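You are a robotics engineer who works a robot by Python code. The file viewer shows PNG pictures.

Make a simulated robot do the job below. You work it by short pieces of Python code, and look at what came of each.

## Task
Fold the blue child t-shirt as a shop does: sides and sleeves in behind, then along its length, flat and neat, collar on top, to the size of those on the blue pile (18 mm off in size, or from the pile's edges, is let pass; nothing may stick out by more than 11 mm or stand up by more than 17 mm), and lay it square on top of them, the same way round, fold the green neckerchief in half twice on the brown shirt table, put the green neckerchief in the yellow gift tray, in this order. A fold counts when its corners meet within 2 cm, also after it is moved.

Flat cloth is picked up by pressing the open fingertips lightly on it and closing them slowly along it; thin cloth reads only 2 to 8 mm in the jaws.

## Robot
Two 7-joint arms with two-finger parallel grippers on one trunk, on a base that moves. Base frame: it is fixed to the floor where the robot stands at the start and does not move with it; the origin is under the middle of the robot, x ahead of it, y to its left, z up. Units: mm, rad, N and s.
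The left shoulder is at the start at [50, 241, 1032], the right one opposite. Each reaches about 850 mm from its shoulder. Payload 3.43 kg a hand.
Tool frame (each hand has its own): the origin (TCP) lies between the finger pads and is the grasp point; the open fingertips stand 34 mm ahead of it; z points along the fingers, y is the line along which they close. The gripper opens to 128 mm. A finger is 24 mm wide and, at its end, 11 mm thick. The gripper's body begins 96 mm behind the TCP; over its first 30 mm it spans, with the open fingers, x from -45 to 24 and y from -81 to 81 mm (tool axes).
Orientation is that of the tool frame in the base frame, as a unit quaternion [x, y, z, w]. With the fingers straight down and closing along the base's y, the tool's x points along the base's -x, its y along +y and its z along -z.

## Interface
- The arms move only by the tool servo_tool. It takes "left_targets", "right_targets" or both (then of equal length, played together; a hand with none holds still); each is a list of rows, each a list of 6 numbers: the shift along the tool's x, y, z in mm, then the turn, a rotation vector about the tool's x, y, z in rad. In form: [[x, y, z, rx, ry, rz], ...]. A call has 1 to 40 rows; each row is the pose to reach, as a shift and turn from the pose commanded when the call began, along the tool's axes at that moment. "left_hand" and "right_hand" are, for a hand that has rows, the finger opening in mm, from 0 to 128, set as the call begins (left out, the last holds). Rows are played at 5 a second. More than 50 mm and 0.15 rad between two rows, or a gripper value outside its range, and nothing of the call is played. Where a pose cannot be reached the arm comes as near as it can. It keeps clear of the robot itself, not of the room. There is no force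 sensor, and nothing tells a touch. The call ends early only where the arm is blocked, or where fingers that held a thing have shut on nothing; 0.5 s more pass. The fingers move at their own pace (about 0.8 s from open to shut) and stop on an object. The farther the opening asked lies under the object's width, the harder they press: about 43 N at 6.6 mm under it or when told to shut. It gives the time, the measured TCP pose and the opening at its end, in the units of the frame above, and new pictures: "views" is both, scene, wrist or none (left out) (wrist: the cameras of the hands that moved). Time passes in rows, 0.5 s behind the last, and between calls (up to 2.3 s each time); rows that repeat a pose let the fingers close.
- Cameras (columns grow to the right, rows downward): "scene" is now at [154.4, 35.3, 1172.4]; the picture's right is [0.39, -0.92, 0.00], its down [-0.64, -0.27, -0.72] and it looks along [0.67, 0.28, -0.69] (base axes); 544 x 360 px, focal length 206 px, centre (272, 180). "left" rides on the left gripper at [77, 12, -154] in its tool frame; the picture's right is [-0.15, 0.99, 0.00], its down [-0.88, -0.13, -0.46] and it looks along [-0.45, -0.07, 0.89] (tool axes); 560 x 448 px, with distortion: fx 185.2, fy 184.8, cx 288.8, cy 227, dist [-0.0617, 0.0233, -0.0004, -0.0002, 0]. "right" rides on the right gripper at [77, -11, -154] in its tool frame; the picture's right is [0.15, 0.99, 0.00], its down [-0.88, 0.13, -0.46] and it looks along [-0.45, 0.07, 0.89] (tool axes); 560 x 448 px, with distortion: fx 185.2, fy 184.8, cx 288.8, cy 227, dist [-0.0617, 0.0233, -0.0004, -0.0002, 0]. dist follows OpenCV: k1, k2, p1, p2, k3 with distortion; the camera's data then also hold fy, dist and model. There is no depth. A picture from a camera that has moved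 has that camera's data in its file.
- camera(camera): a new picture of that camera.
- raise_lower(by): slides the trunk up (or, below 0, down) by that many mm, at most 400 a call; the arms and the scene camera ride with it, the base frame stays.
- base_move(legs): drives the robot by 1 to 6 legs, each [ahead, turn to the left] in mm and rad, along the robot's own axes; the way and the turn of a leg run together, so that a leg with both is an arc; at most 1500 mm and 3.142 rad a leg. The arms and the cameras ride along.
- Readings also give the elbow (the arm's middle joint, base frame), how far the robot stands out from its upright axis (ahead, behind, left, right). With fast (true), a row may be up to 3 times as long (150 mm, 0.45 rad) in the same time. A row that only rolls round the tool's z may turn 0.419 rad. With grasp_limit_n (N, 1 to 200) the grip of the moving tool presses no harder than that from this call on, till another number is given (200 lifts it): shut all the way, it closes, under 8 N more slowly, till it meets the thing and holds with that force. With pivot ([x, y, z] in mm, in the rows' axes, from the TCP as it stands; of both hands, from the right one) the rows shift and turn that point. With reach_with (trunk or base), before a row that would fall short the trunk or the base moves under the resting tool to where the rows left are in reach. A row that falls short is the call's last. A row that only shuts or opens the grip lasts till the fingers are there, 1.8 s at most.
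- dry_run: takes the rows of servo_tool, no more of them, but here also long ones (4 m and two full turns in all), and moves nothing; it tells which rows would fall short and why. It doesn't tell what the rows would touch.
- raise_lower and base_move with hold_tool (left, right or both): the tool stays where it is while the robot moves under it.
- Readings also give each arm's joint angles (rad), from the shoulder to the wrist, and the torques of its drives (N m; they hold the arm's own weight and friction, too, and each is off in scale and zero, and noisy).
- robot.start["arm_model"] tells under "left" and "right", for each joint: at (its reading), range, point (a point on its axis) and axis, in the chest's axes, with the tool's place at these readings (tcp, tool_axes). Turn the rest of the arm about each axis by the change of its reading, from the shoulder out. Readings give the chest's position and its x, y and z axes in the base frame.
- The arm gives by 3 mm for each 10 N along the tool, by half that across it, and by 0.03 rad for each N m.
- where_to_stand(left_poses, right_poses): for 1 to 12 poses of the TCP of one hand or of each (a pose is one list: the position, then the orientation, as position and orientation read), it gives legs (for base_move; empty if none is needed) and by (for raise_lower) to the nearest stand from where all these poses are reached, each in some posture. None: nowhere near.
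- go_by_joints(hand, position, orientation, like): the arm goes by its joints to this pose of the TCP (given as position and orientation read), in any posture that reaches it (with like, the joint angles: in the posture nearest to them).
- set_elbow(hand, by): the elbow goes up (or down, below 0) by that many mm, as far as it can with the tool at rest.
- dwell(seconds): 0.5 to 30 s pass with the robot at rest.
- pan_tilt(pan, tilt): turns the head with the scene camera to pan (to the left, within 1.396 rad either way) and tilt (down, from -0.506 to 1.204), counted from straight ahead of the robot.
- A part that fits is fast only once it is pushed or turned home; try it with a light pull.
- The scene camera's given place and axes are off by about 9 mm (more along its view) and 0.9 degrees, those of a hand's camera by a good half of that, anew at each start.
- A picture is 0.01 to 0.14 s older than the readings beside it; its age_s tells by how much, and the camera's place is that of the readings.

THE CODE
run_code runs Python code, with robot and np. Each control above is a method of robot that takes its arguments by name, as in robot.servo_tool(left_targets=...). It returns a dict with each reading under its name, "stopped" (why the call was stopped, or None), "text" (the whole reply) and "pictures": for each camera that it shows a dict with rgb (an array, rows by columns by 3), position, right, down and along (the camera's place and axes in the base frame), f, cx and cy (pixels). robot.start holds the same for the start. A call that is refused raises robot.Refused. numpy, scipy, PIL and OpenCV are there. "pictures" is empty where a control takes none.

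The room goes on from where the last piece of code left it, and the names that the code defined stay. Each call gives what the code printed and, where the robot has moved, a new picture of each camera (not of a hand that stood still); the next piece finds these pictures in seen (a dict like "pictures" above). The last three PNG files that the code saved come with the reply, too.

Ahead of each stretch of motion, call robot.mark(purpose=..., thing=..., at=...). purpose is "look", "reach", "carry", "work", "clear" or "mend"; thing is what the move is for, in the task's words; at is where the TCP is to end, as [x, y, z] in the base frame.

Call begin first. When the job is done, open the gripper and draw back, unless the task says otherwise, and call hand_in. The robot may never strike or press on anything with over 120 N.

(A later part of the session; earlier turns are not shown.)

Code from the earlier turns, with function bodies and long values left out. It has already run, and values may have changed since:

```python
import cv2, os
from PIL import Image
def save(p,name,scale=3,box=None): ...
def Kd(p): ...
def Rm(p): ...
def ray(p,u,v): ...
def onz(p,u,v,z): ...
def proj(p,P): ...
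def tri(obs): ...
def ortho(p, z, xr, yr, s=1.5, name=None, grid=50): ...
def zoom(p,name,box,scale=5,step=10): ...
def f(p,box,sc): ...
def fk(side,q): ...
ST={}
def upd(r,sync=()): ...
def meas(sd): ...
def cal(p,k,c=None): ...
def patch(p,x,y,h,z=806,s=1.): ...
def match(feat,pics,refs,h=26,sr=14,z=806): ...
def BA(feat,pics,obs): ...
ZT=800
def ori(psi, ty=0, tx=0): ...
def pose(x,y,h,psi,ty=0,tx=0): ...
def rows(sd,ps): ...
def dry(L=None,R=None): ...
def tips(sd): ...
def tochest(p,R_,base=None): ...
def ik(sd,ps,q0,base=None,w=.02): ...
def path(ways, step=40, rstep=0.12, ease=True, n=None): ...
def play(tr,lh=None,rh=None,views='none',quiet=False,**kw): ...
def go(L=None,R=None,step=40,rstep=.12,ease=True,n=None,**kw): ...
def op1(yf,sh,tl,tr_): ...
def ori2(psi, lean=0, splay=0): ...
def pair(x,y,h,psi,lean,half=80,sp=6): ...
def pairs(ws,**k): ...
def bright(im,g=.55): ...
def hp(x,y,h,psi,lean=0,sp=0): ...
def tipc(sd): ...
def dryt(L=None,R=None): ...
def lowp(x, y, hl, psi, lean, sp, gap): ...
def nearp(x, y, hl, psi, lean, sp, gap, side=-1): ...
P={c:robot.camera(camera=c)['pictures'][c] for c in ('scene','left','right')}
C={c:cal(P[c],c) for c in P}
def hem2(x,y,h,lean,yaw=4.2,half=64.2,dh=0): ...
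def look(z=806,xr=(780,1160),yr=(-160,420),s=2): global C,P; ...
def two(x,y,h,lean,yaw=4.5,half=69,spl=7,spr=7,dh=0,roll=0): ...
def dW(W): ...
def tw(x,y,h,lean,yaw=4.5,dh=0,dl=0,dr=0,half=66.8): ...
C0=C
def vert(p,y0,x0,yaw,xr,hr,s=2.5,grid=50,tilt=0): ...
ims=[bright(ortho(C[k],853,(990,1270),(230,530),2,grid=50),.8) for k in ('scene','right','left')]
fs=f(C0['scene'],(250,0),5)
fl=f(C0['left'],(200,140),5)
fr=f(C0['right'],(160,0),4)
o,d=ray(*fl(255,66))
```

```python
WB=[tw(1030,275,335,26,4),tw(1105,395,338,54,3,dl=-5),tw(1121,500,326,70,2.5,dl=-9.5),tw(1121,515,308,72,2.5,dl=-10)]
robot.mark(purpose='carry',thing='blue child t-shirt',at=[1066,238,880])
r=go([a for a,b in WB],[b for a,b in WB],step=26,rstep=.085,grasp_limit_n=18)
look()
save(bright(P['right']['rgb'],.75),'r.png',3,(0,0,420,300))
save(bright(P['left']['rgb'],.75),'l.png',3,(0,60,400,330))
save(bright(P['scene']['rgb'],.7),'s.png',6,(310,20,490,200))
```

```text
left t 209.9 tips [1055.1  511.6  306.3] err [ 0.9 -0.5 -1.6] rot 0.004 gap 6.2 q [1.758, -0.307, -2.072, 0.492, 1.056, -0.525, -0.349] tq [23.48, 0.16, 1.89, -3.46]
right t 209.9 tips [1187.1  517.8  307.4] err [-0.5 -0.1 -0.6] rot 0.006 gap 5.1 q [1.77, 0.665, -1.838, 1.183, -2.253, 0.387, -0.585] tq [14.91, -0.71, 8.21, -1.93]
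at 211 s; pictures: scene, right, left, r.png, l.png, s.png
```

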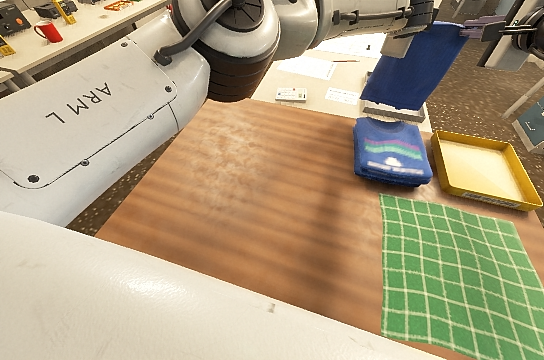

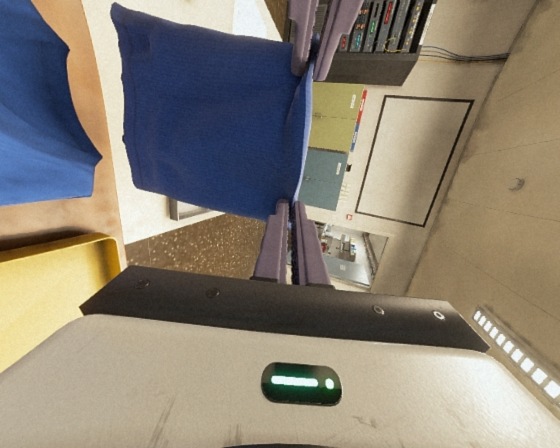

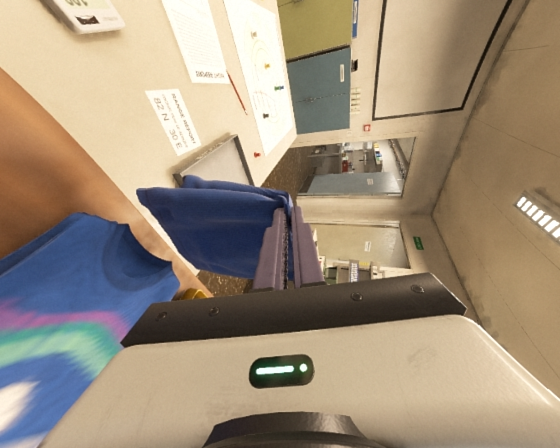

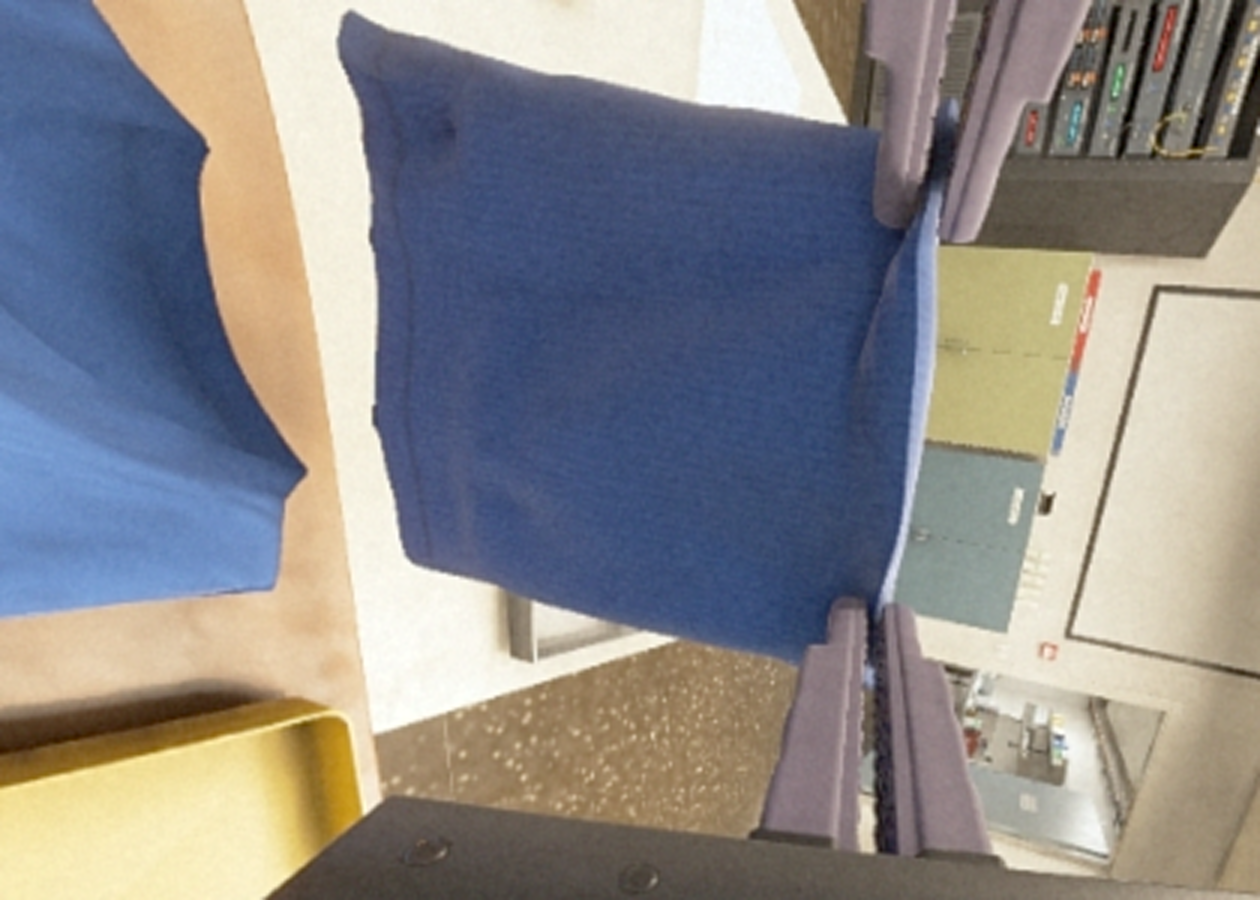

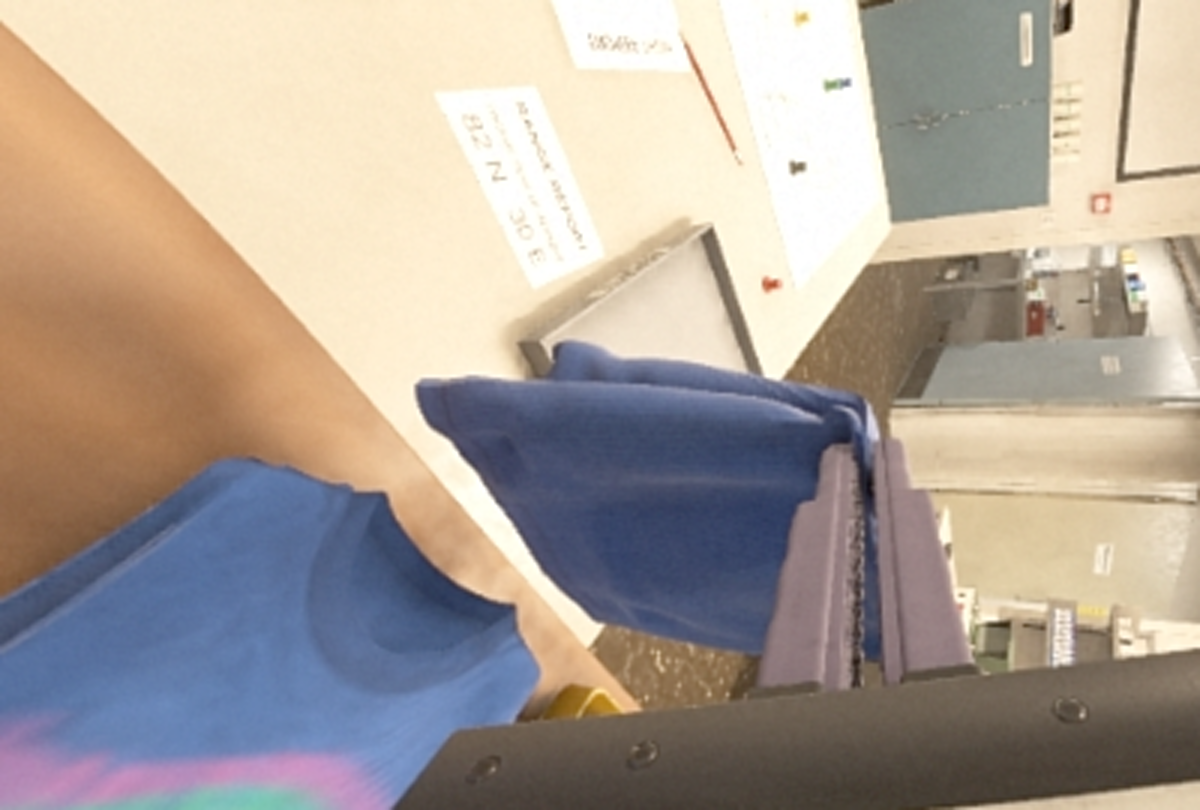

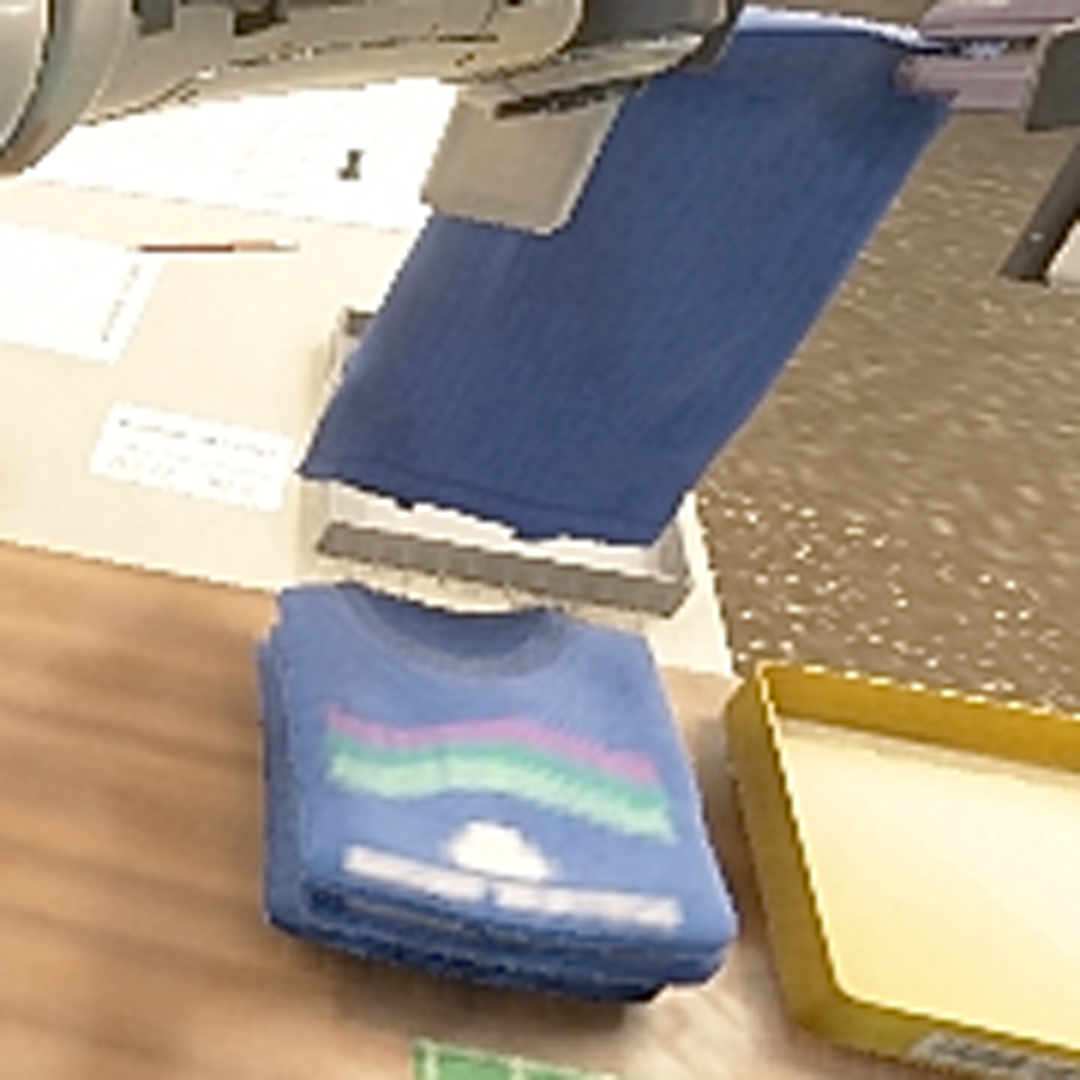

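```python
fs=f(C['scene'],(310,20),6);fl=f(C['left'],(0,60),3);fr=f(C['right'],(0,0),3)
print('hemL',*tri([fs(300,472),fl(418,384),fr(350,10)]))
print('hemR',*tri([fs(655,545),fr(408,562),fl(597,620)]))
print('hemR',*tri([fs(655,545),fr(408,562)]))
o,d=ray(*fl(555,348))
for x in(1015,1020,1025,1030): print('shL',x,o+d*(x-o[0])/d[0])
print('pile tipL',*tri([fl(385,492),fr(207,150),fs(345,583)]))
print('pile tipR',*tri([fl(515,604),fr(305,472),fs(565,610)]))
print('pile shR',*tri([fl(540,675),fr(275,588),fs(643,636)]))
print('grey',*tri([fs(690,578),fr(530,655)]), *tri([fs(325,522),fl(538,340)]))
ims=[bright(ortho(C[k],850,(990,1270),(230,530),2,grid=50),.7) for k in ('scene','right','left')]
Image.fromarray(np.hstack(ims)).save('o3.png')
```

```text
hemL [1012.8207  512.8992  891.6786] [array([-0.6, -0.3]), array([-1.9,  1.6]), array([4. , 4.3])]
hemR [1201.642   518.8943  879.0974] [array([-1.3,  0.5]), array([2.7, 0.6]), array([0.1, 1.4])]
hemR [1199.4664  509.44    887.4054] [array([-0.2, -0.1]), array([-0.2,  0.4])]
shL 1015 [1015.      550.5568  946.2197]
shL 1020 [1020.      562.1878  932.3421]
shL 1025 [1025.      573.8187  918.4644]
shL 1030 [1030.      585.4497  904.5868]
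pile tipL [1060.0327  492.6217  841.9508] [array([-1.4, -0.4]), array([1.8, 0.2]), array([0.6, 0.1])]
pile tipR [1169.4519  501.241   843.9685] [array([0.3, 1.8]), array([2. , 2.6]), array([-2.1, -0.1])]
pile shR [1212.7261  480.1449  851.4457] [array([-0. ,  0.1]), array([ 1. , -1.6]), array([0.6, 0.3])]
grey [1308.9043  687.7164  762.8109] [array([0.2, 0.1]), array([ 0.1, -0.3])] [1074.3307  709.5724  742.2347] [array([ 0.1, -0. ]), array([-0.1, -0.2])]
at 211 s; pictures: o3.png
```

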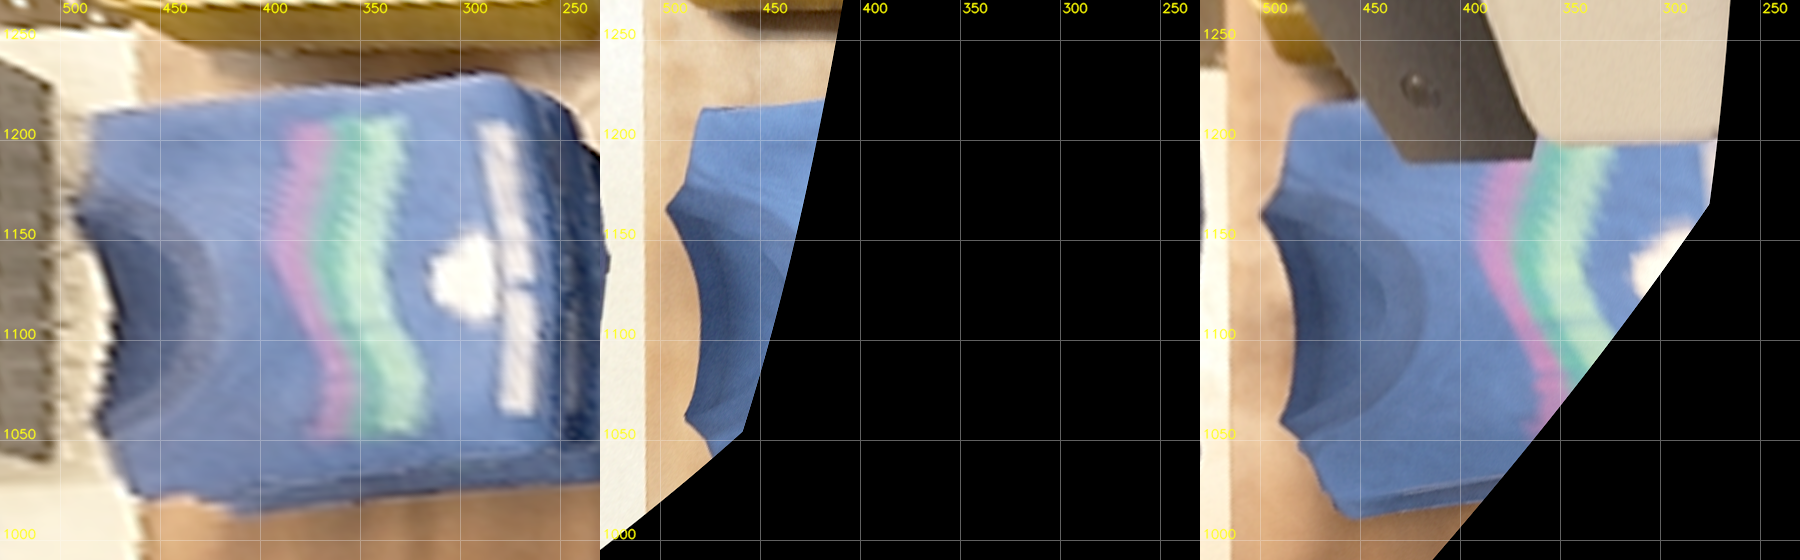

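```python
WC=[tw(1125,511,275,72,2.5,dl=-10),tw(1126,498,258,72,2.5,dl=-9),tw(1127,450,242,70,2.5,dl=-6),tw(1129,392,209,69,2.5,dl=-3),tw(1131,341,160,67,2.5),tw(1133,310,110,66,2.5),tw(1134,298,86,66,2.5)]
print(dW(WC+[tw(1135,268,67,66,2.5)]))
r=go([a for a,b in WC],[b for a,b in WC],step=20,rstep=.085)
look()
save(bright(P['right']['rgb'],.75),'r.png',3,(150,0,520,300))
save(bright(P['left']['rgb'],.75),'l.png',3,(150,100,500,330))
ims=[bright(ortho(C[k],862,(990,1270),(230,530),2,grid=50),.7) for k in ('scene','right','left')]
Image.fromarray(np.hstack(ims)).save('o3.png')
```

```text
every row is in reach
left t 215.2 tips [1068.4  294.2   85.4] err [ 0.9 -0.9 -0.7] rot 0.005 gap 6.2 q [1.508, -0.227, -2.068, 1.37, 0.393, -1.349, 0.485] tq [17.66, -0.8, 3.57, -1.12]
right t 215.2 tips [1201.1  300.8   86.3] err [ 0.3 -0.1  0.4] rot 0.006 gap 5.1 q [0.188, 0.768, -0.367, 1.993, -2.864, 0.749, -0.951] tq [6.92, 4.25, 6.8, 4.94]
at 216 s; pictures: scene, right, left, r.png, l.png, o3.png
```

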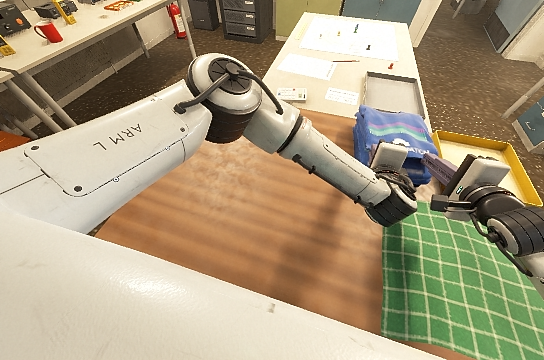

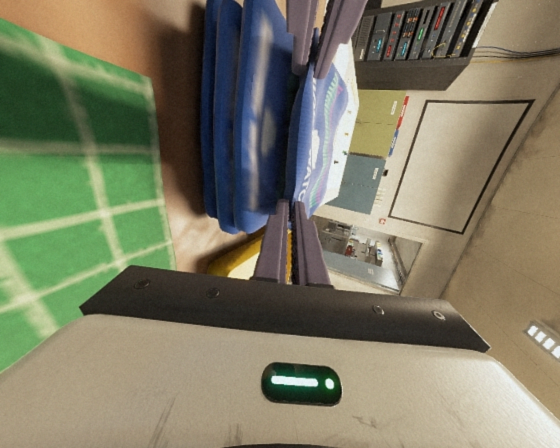

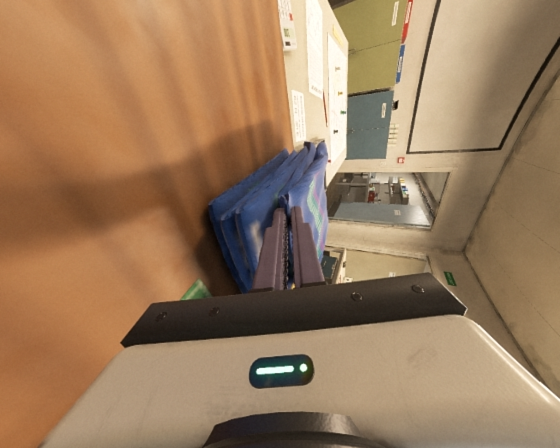

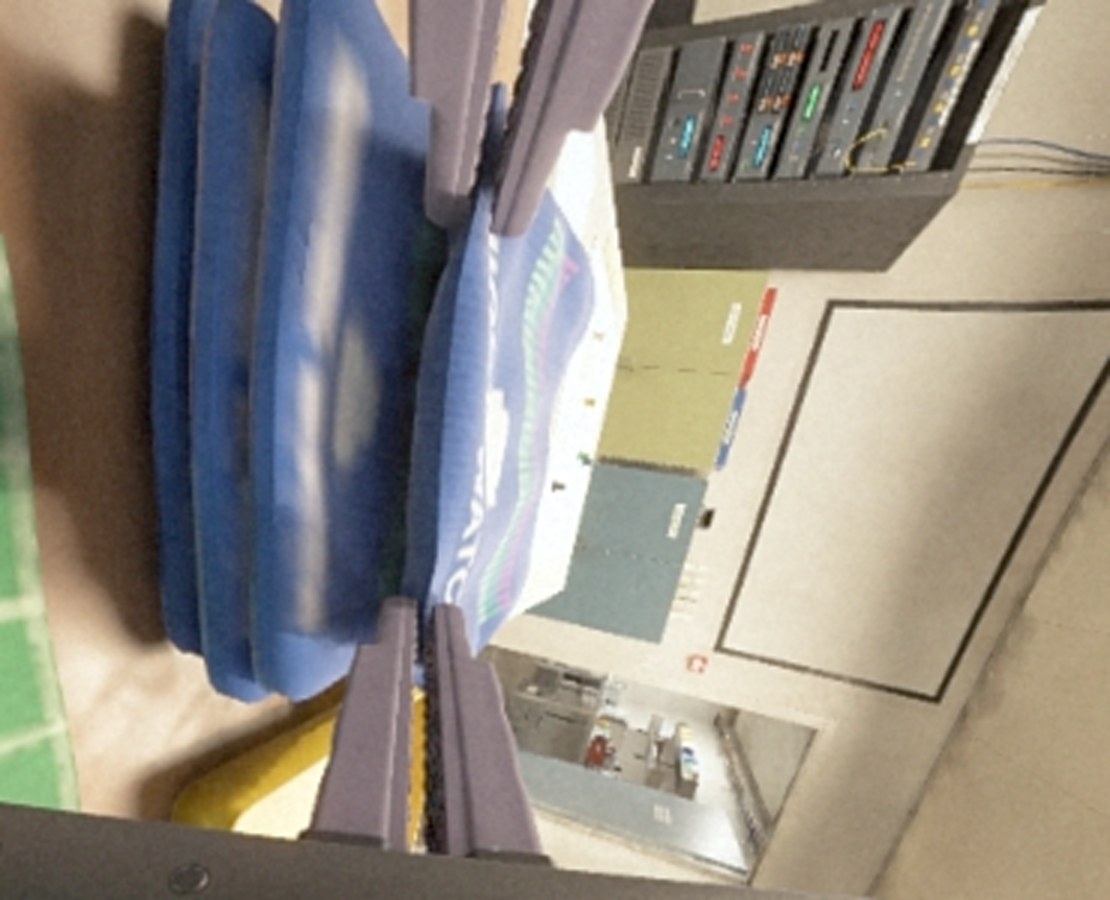

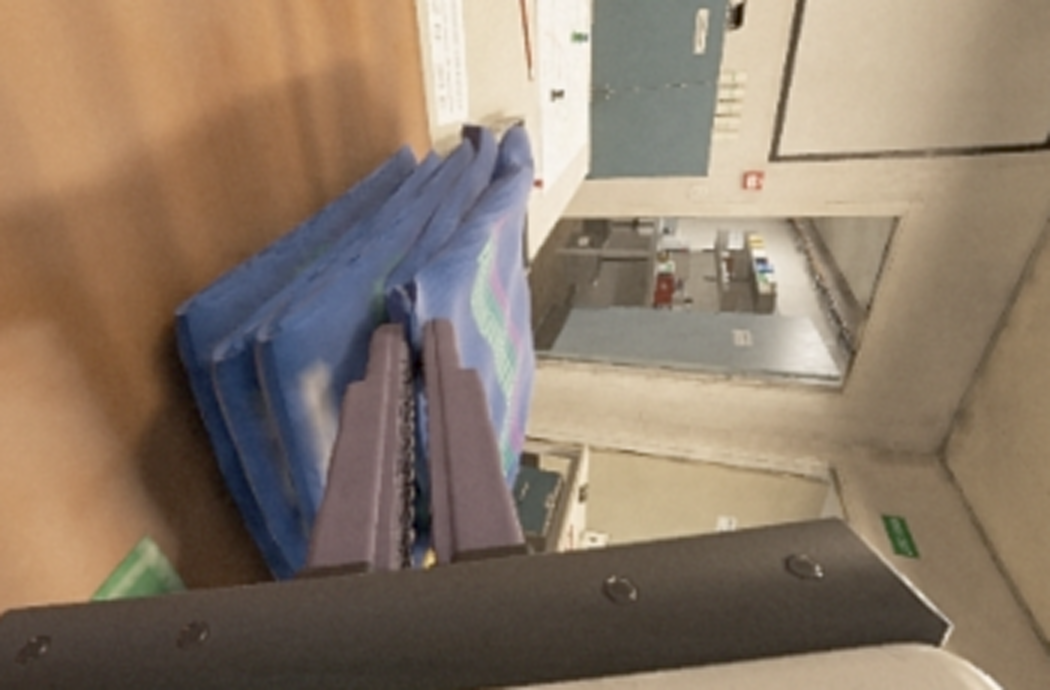

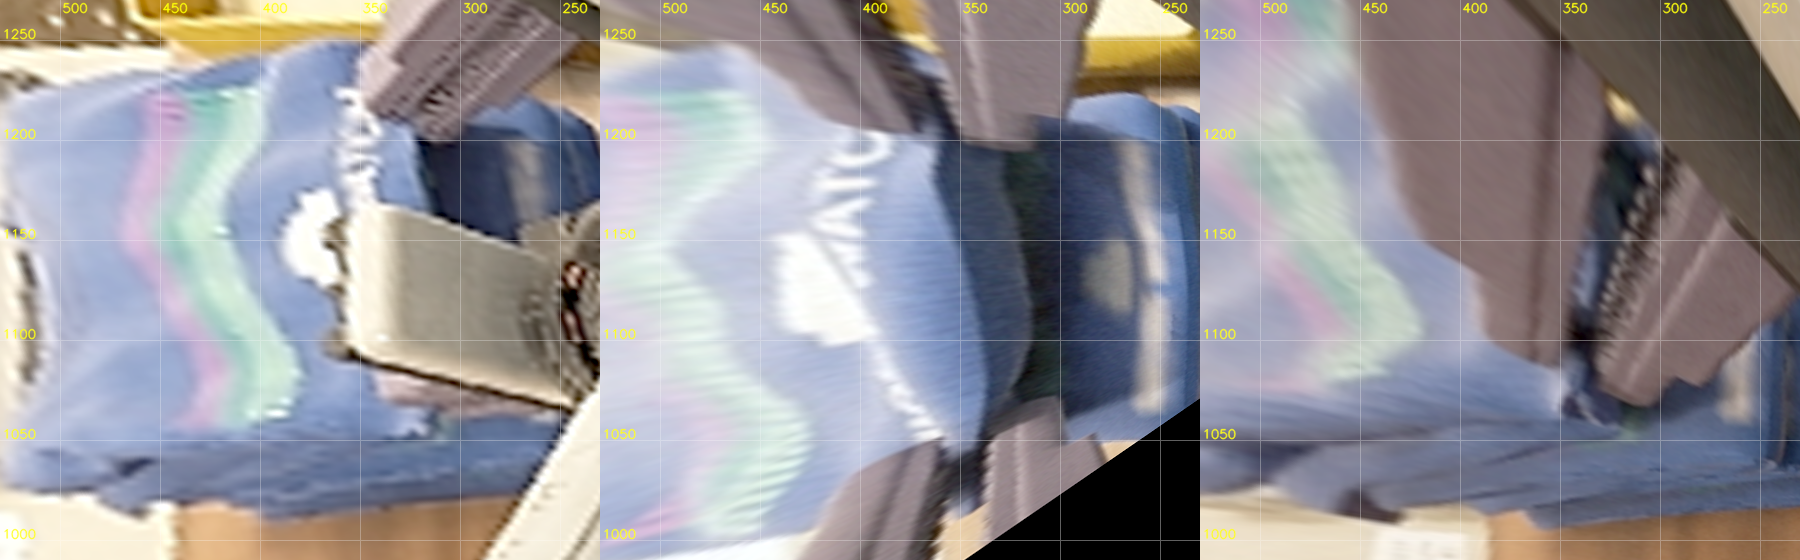

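```python
print(ST['right_elbow'],ST['left_elbow'])
print([(j['range']) for j in robot.start['arm_model']['right']['joints']] if 'joints' in robot.start['arm_model']['right'] else robot.start['arm_model']['right'])
save(bright(P['scene']['rgb'],.7),'s.png',10,(340,90,460,200))
save(bright(P['left']['rgb'],.7),'l.png',8,(200,125,340,300))
save(bright(P['right']['rgb'],.7),'r.png',5,(190,0,380,250))
```

```text
[1389.0, -200.0, 942.0] [784.0, 37.0, 1134.0]
{'at': [2.62236, 0.22916, -1.75929, 1.51303, -0.55781, 1.71915, -1.87955], 'range': [[-1.15192, 2.96706], [-0.40143, 2.56563], [-2.56563, 2.56563], [0.03491, 2.51327], [-2.86234, 2.86234], [-2.00713, 2.00713], [-3.00197, 3.00197]], 'point': [[50.0, -176.8, 0.0], [50.0, -241.2, 0.0], [94.9, -262.3, 78.6], [205.3, -292.5, 264.1], [243.5, -207.7, 295.2], [304.9, -15.5, 325.7], [304.9, -15.4, 270.7]], 'axis': [[0.0, -1.0, 0.0], [0.8682, 0.0, -0.4963], [0.4833, -0.2272, 0.8455], [-0.8317, 0.1825, 0.5244], [0.3009, 0.9419, 0.1495], [-0.9526, 0.3041, 0.0013], [-0.0007, 0.002, -1.0]], 'slides': [False, False, False, False, False, False, False], 'tcp': [304.7, -15.1, 89.7], 'tool_axes': [[-1.0, 0.0002, 0.0007], [0.0002, 1.0, 0.002], [-0.0007, 0.002, -1.0]]}
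at 216 s; pictures: s.png, l.png, r.png
```

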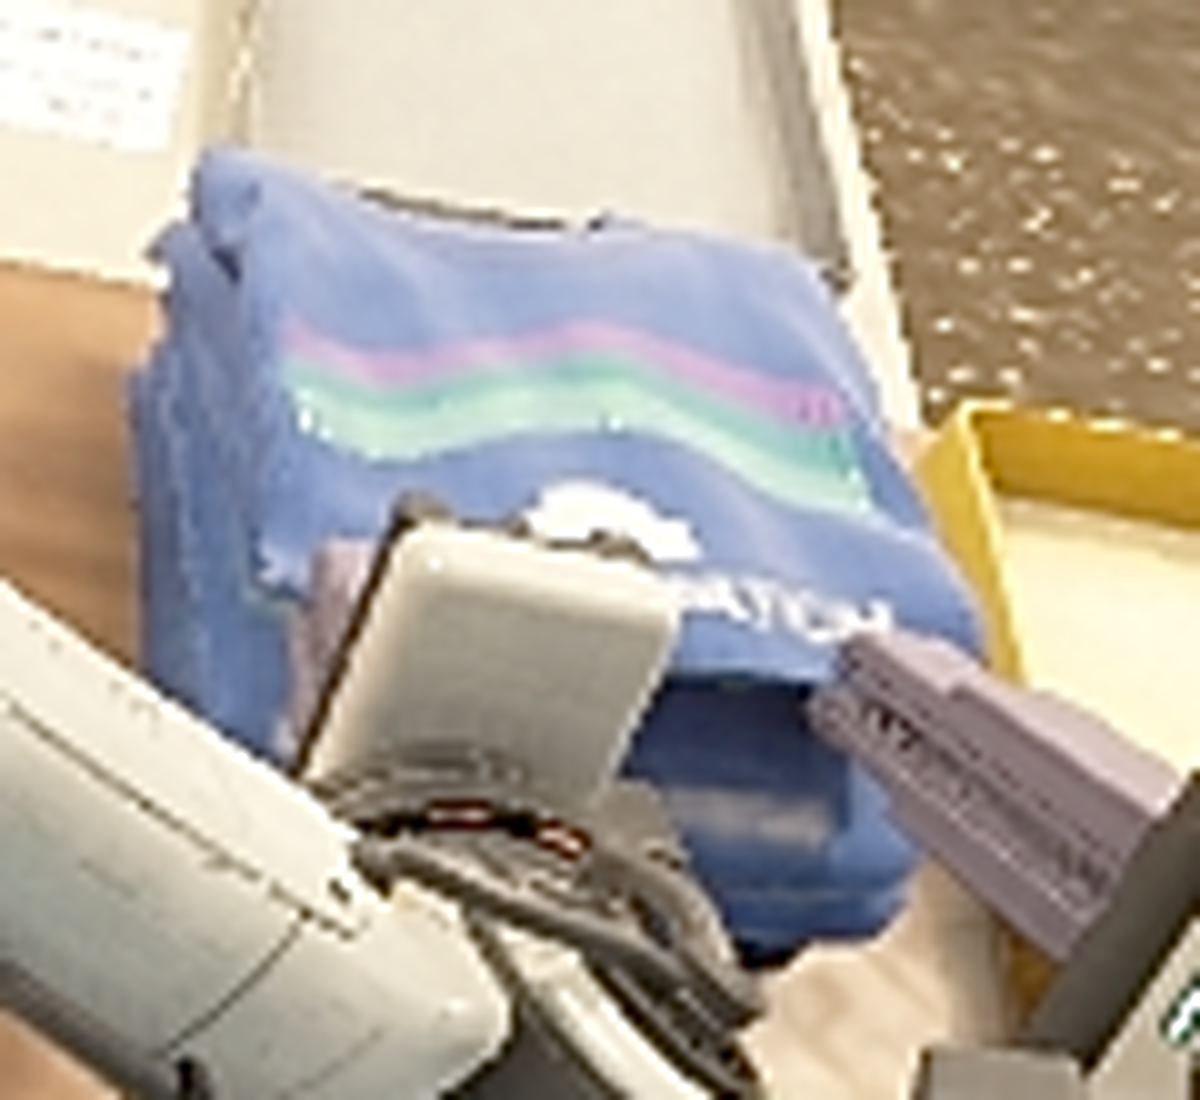

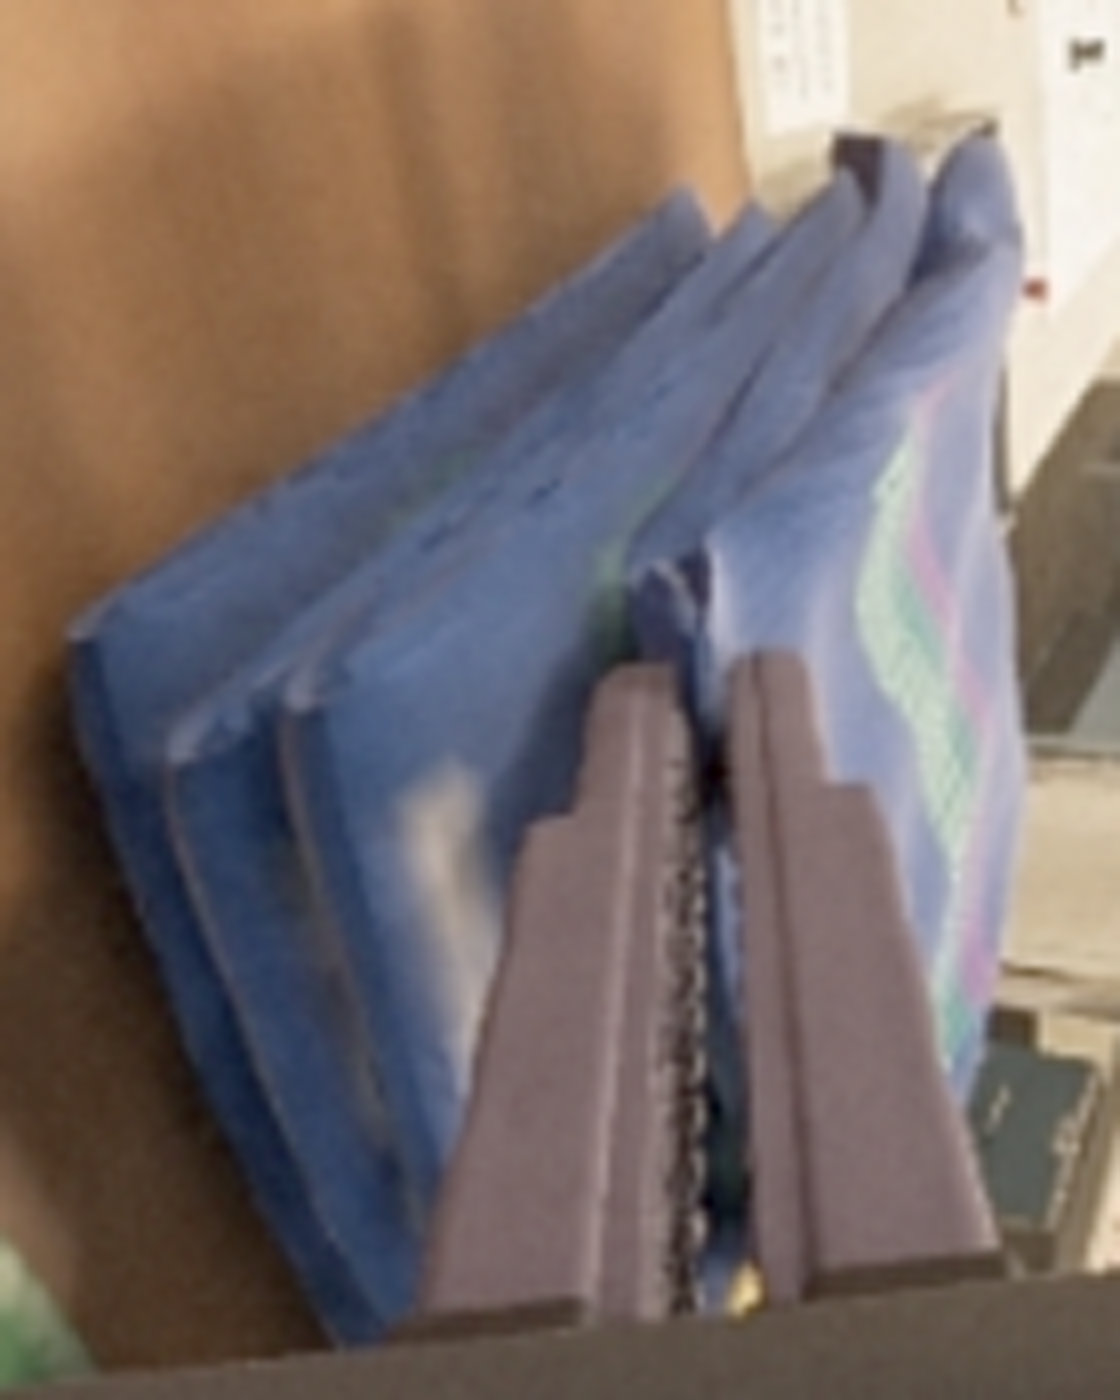

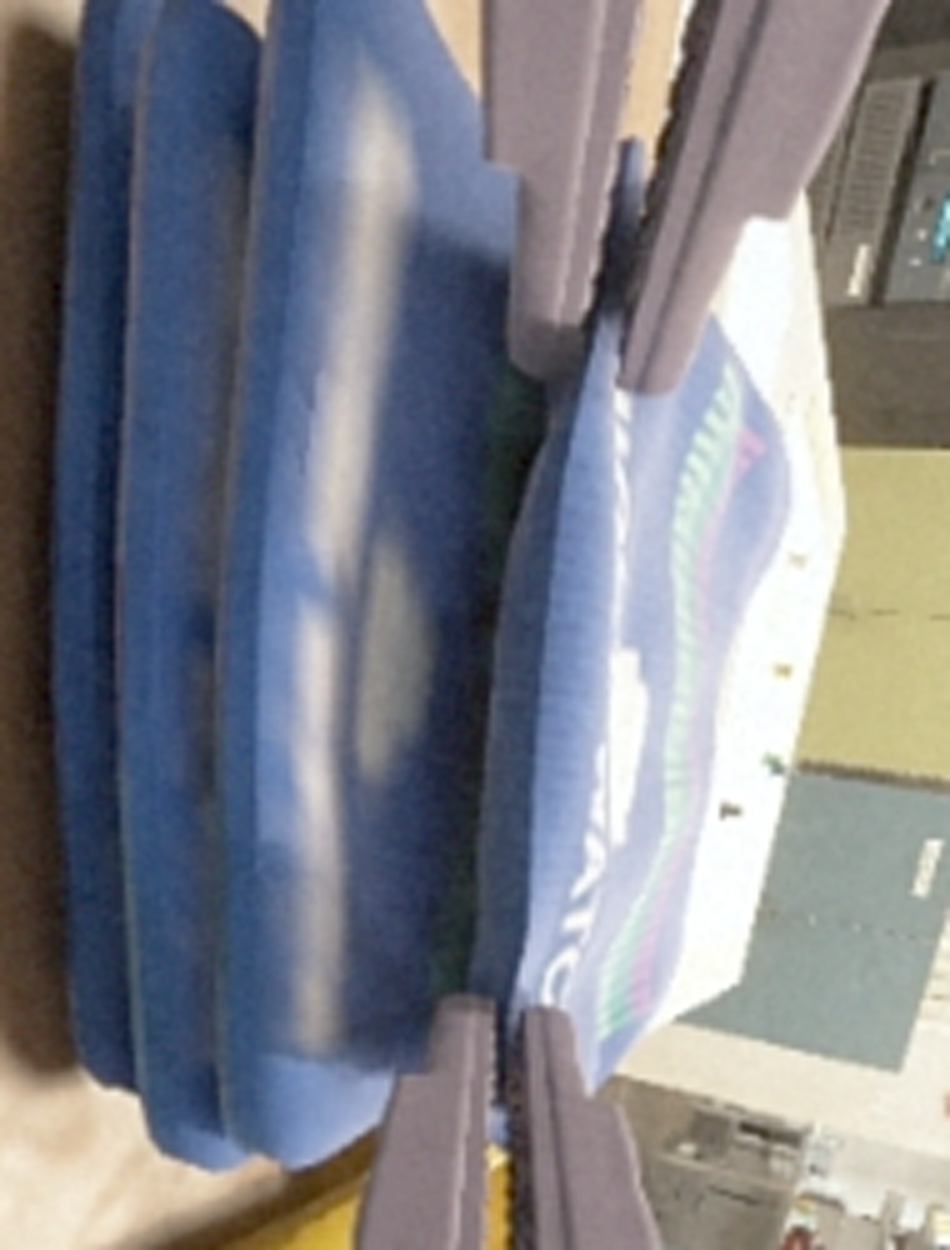

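```python
WC=[tw(1135,283,75,61,2.5),tw(1136,270,66,56,2.5)]
print(dW(WC))
r=go([a for a,b in WC],[b for a,b in WC],step=9,rstep=.05)
print(ST['right_elbow'],ST['left_elbow'])
look()
save(bright(P['scene']['rgb'],.7),'s.png',10,(340,90,460,200))
save(bright(P['left']['rgb'],.7),'l.png',7,(220,120,400,300))
save(bright(P['right']['rgb'],.7),'r.png',5,(210,0,430,260))
```

```text
every row is in reach
left t 216.9 tips [1069.6  267.9   70.4] err [0.3 0.7 4.1] rot 0.01 gap 6.2 q [1.511, -0.192, -1.984, 1.424, 0.536, -1.332, 0.401] tq [12.08, -1.22, 2.77, 0.07]
right t 216.9 tips [1203.1  273.9   69.5] err [0.3 0.9 3.2] rot 0.012 gap 5.1 q [0.223, 0.843, -0.393, 2.046, -2.707, 0.911, -0.956] tq [4.73, 4.56, 3.83, 3.26]
[1405.0, -196.0, 960.0] [774.0, 40.0, 1136.0]
at 217 s; pictures: scene, right, left, s.png, l.png, r.png
```

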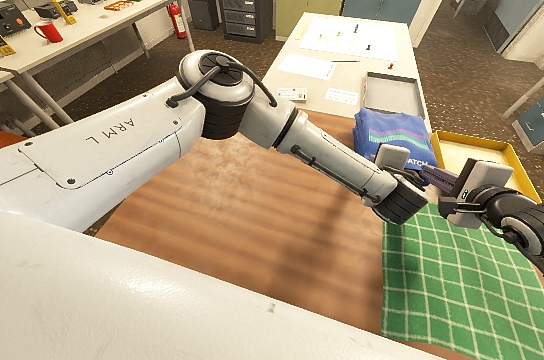

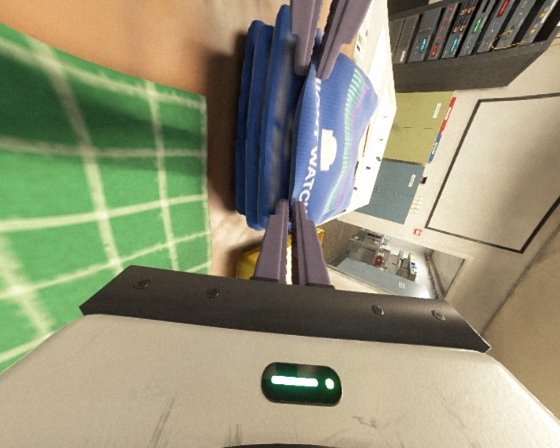

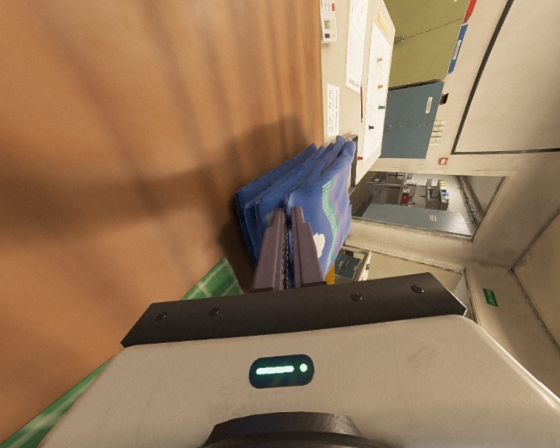

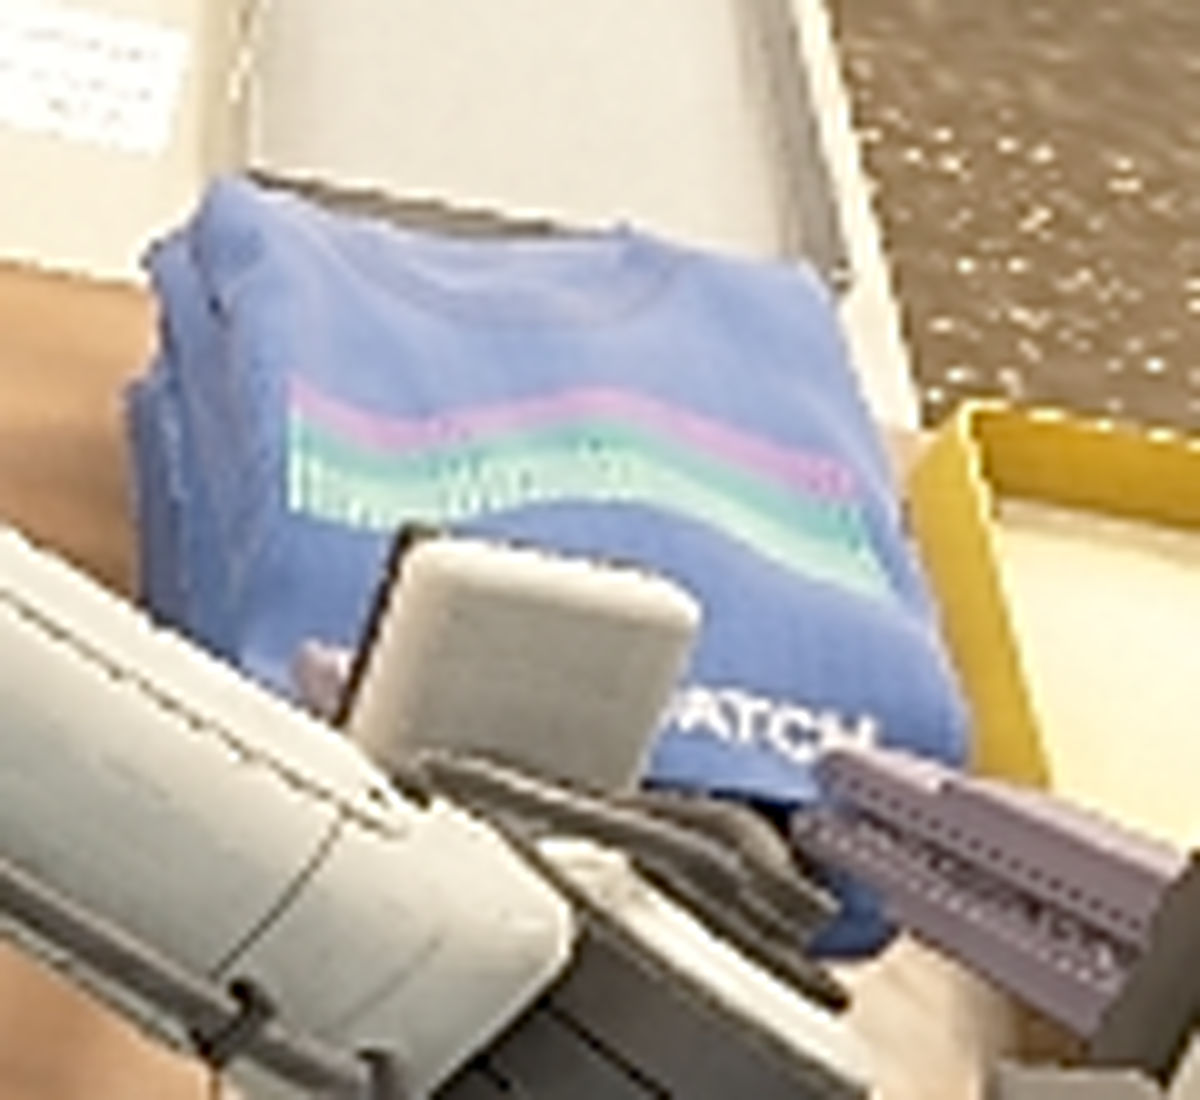

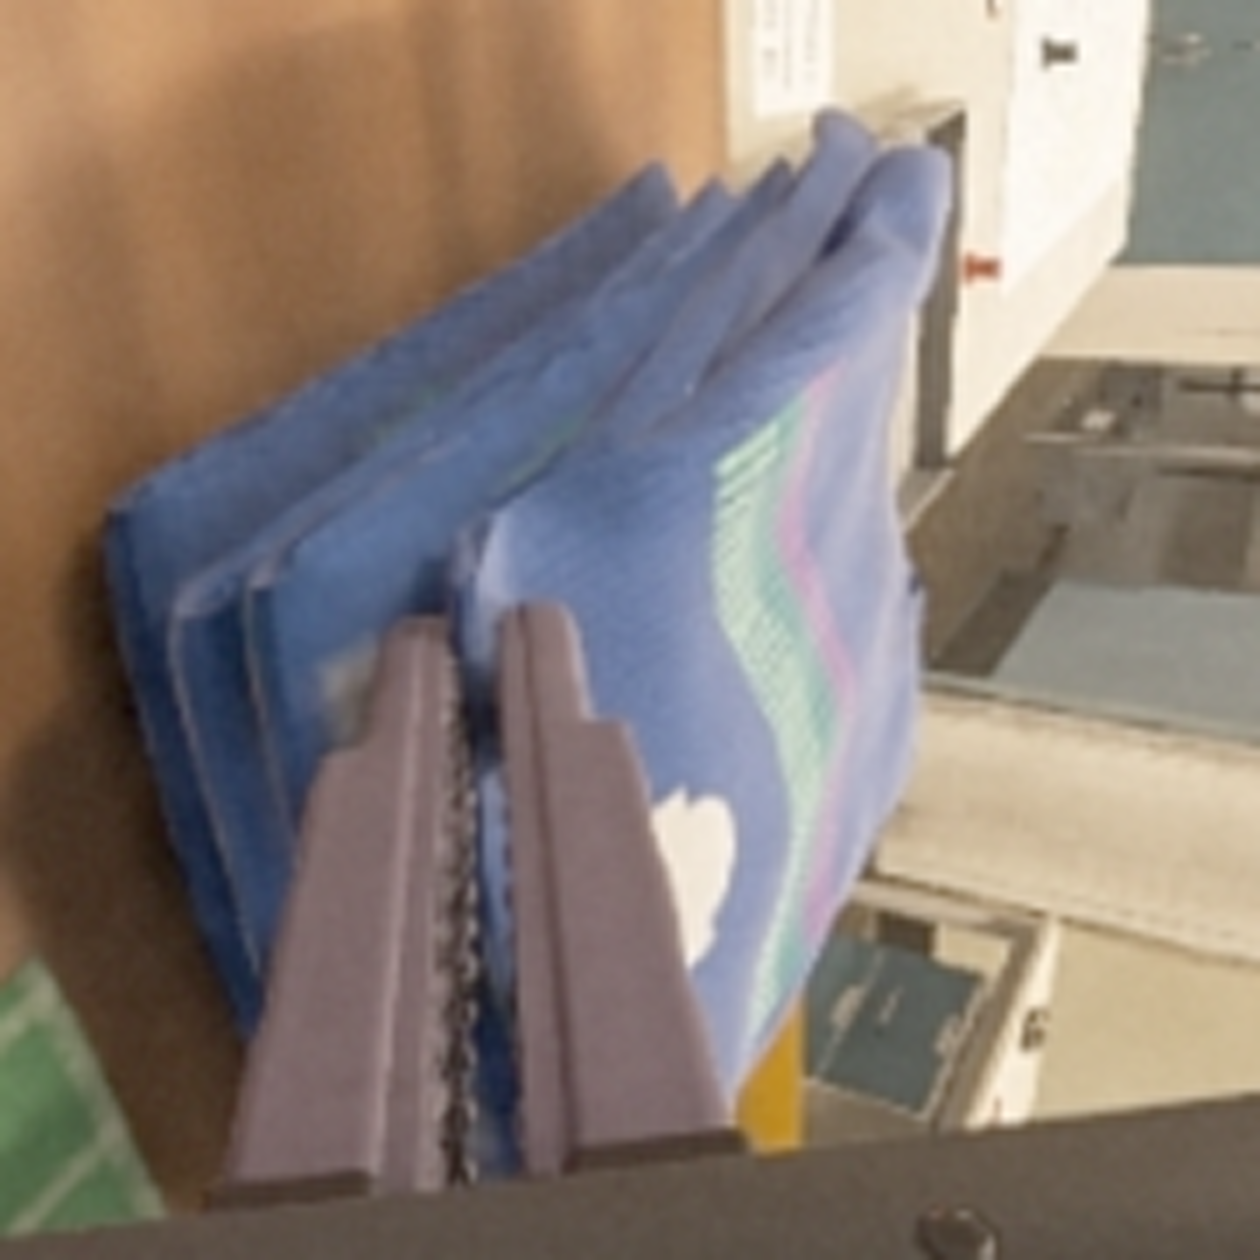

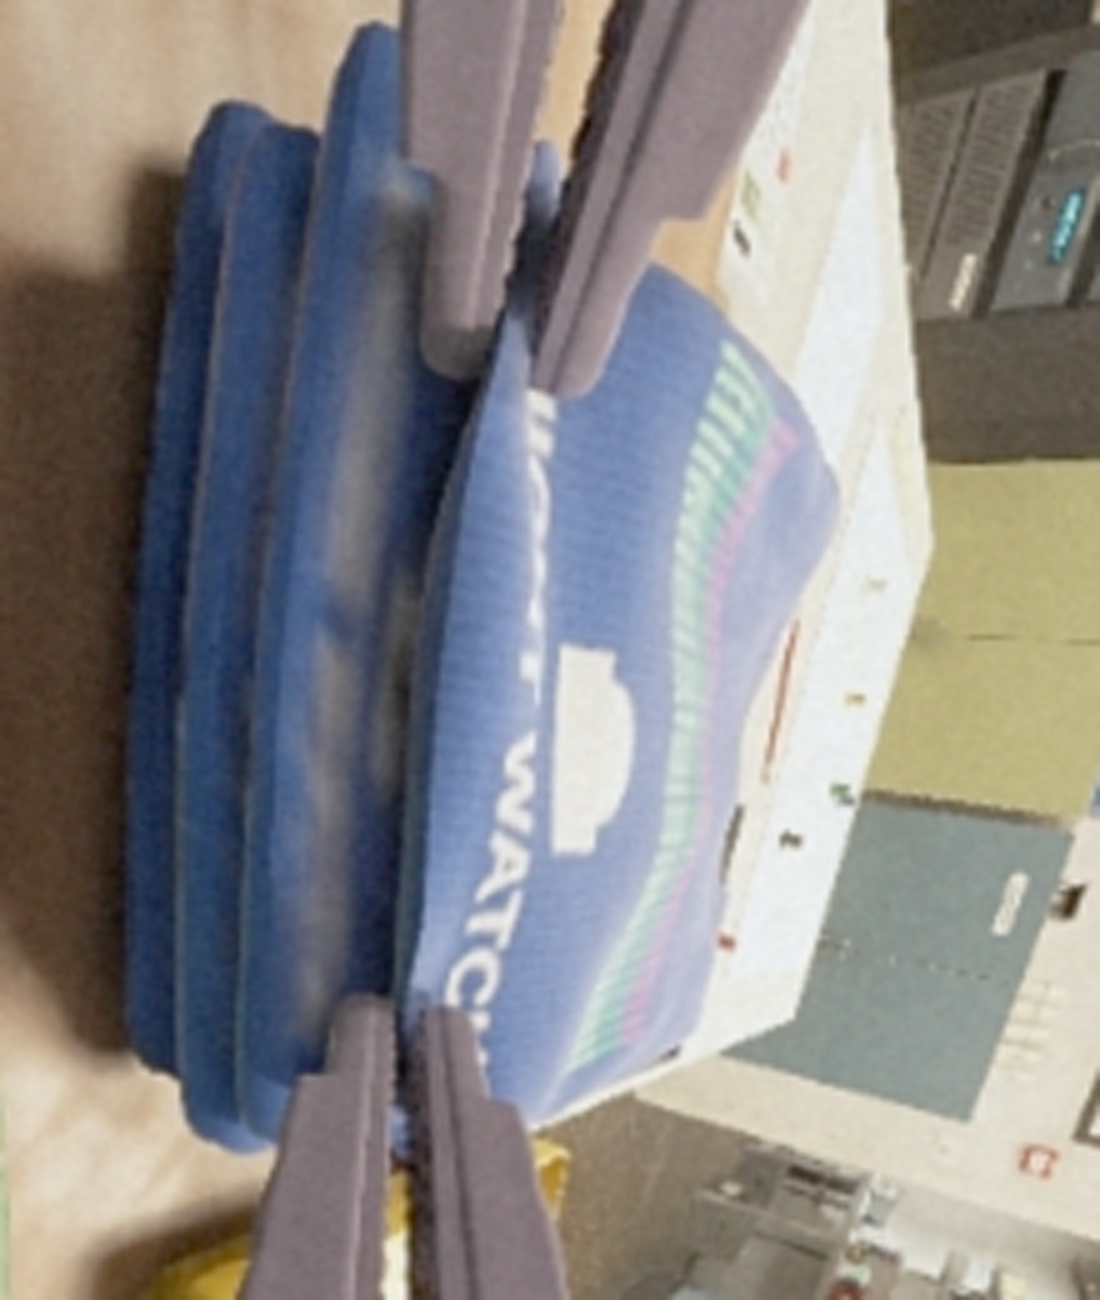

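```python
fs=f(C['scene'],(340,90),10);fl=f(C['left'],(220,120),7);fr=f(C['right'],(210,0),5)
for nm,o in dict(pileNoseL=[fl(255,580),fr(372,25)],pileNoseL0=[fl(112,510),fr(222,103)],myNoseL=[fl(478,525),fr(545,145)],hemL=[fl(820,112),fs(146,262)],shL=[fl(925,150),fs(220,178)],shL2=[fl(945,175),fs(225,178),fr(838,500)],tipR=[fl(915,590),fs(622,228)],shR=[fs(808,262),fr(690,1045)],
   pileBotShL=[fl(657,162),fs(130,390)],pinkL=[fl(835,365),fs(292,375),fr(785,425)],greenL=[fl(718,465),fs(292,508),fr(725,342)],greenR=[fs(890,600),fr(575,1065)],pinkR=[fs(850,470),fr(655,1040)],cloud=[fl(665,800),fr(560,648)]).items():
    print(nm,*tri(o))
```

```text
pileNoseL [1044.8772  244.2005  848.3997] [array([-0.7,  0.1]), array([0.9, 0.5])]
pileNoseL0 [1041.2487  253.2737  809.2614] [array([-0.8,  0.1]), array([1.1, 0.6])]
myNoseL [1045.6006  272.394   866.8351] [array([-2.4,  0.1]), array([3. , 1.1])]
hemL [1012.2663  469.6451  852.5493] [array([0.1, 0.4]), array([-0.2, -0. ])]
shL [1026.803   492.8165  873.0605] [array([0. , 1.2]), array([-0.6, -0.1])]
shL2 [1026.8238  472.9951  883.1979] [array([-0.3, -0.8]), array([-0.3,  0.7]), array([1.4, 1.3])]
tipR [1157.7879  506.8228  871.8506] [array([ 0.3, -0.5]), array([0.3, 0.3])]
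shR [1220.3615  516.7488  868.2657] [array([ 1.2, -0.3]), array([-0.5, -1.4])]
pileBotShL [1020.1248  450.3961  815.4375] [array([0.1, 0.5]), array([-0.3, -0. ])]
pinkL [1047.3829  370.6974  889.9221] [array([-0.9, -0. ]), array([-0.7,  0.6]), array([2.4, 1.6])]
greenL [1051.6839  321.02    886.2176] [array([-1.2,  0.3]), array([-0.2, -0.1]), array([1.3, 0.4])]
greenR [1207.8036  333.5285  885.5024] [array([-0.5,  0.1]), array([0.4, 0.8])]
pinkR [1202.2759  380.6511  890.4304] [array([ 0.3, -0.1]), array([-0.2, -0.4])]
cloud [1114.9739  305.8909  875.2972] [array([-3.9,  0. ]), array([4.9, 1.1])]
at 217 s; pictures: none, as the robot has not moved
```

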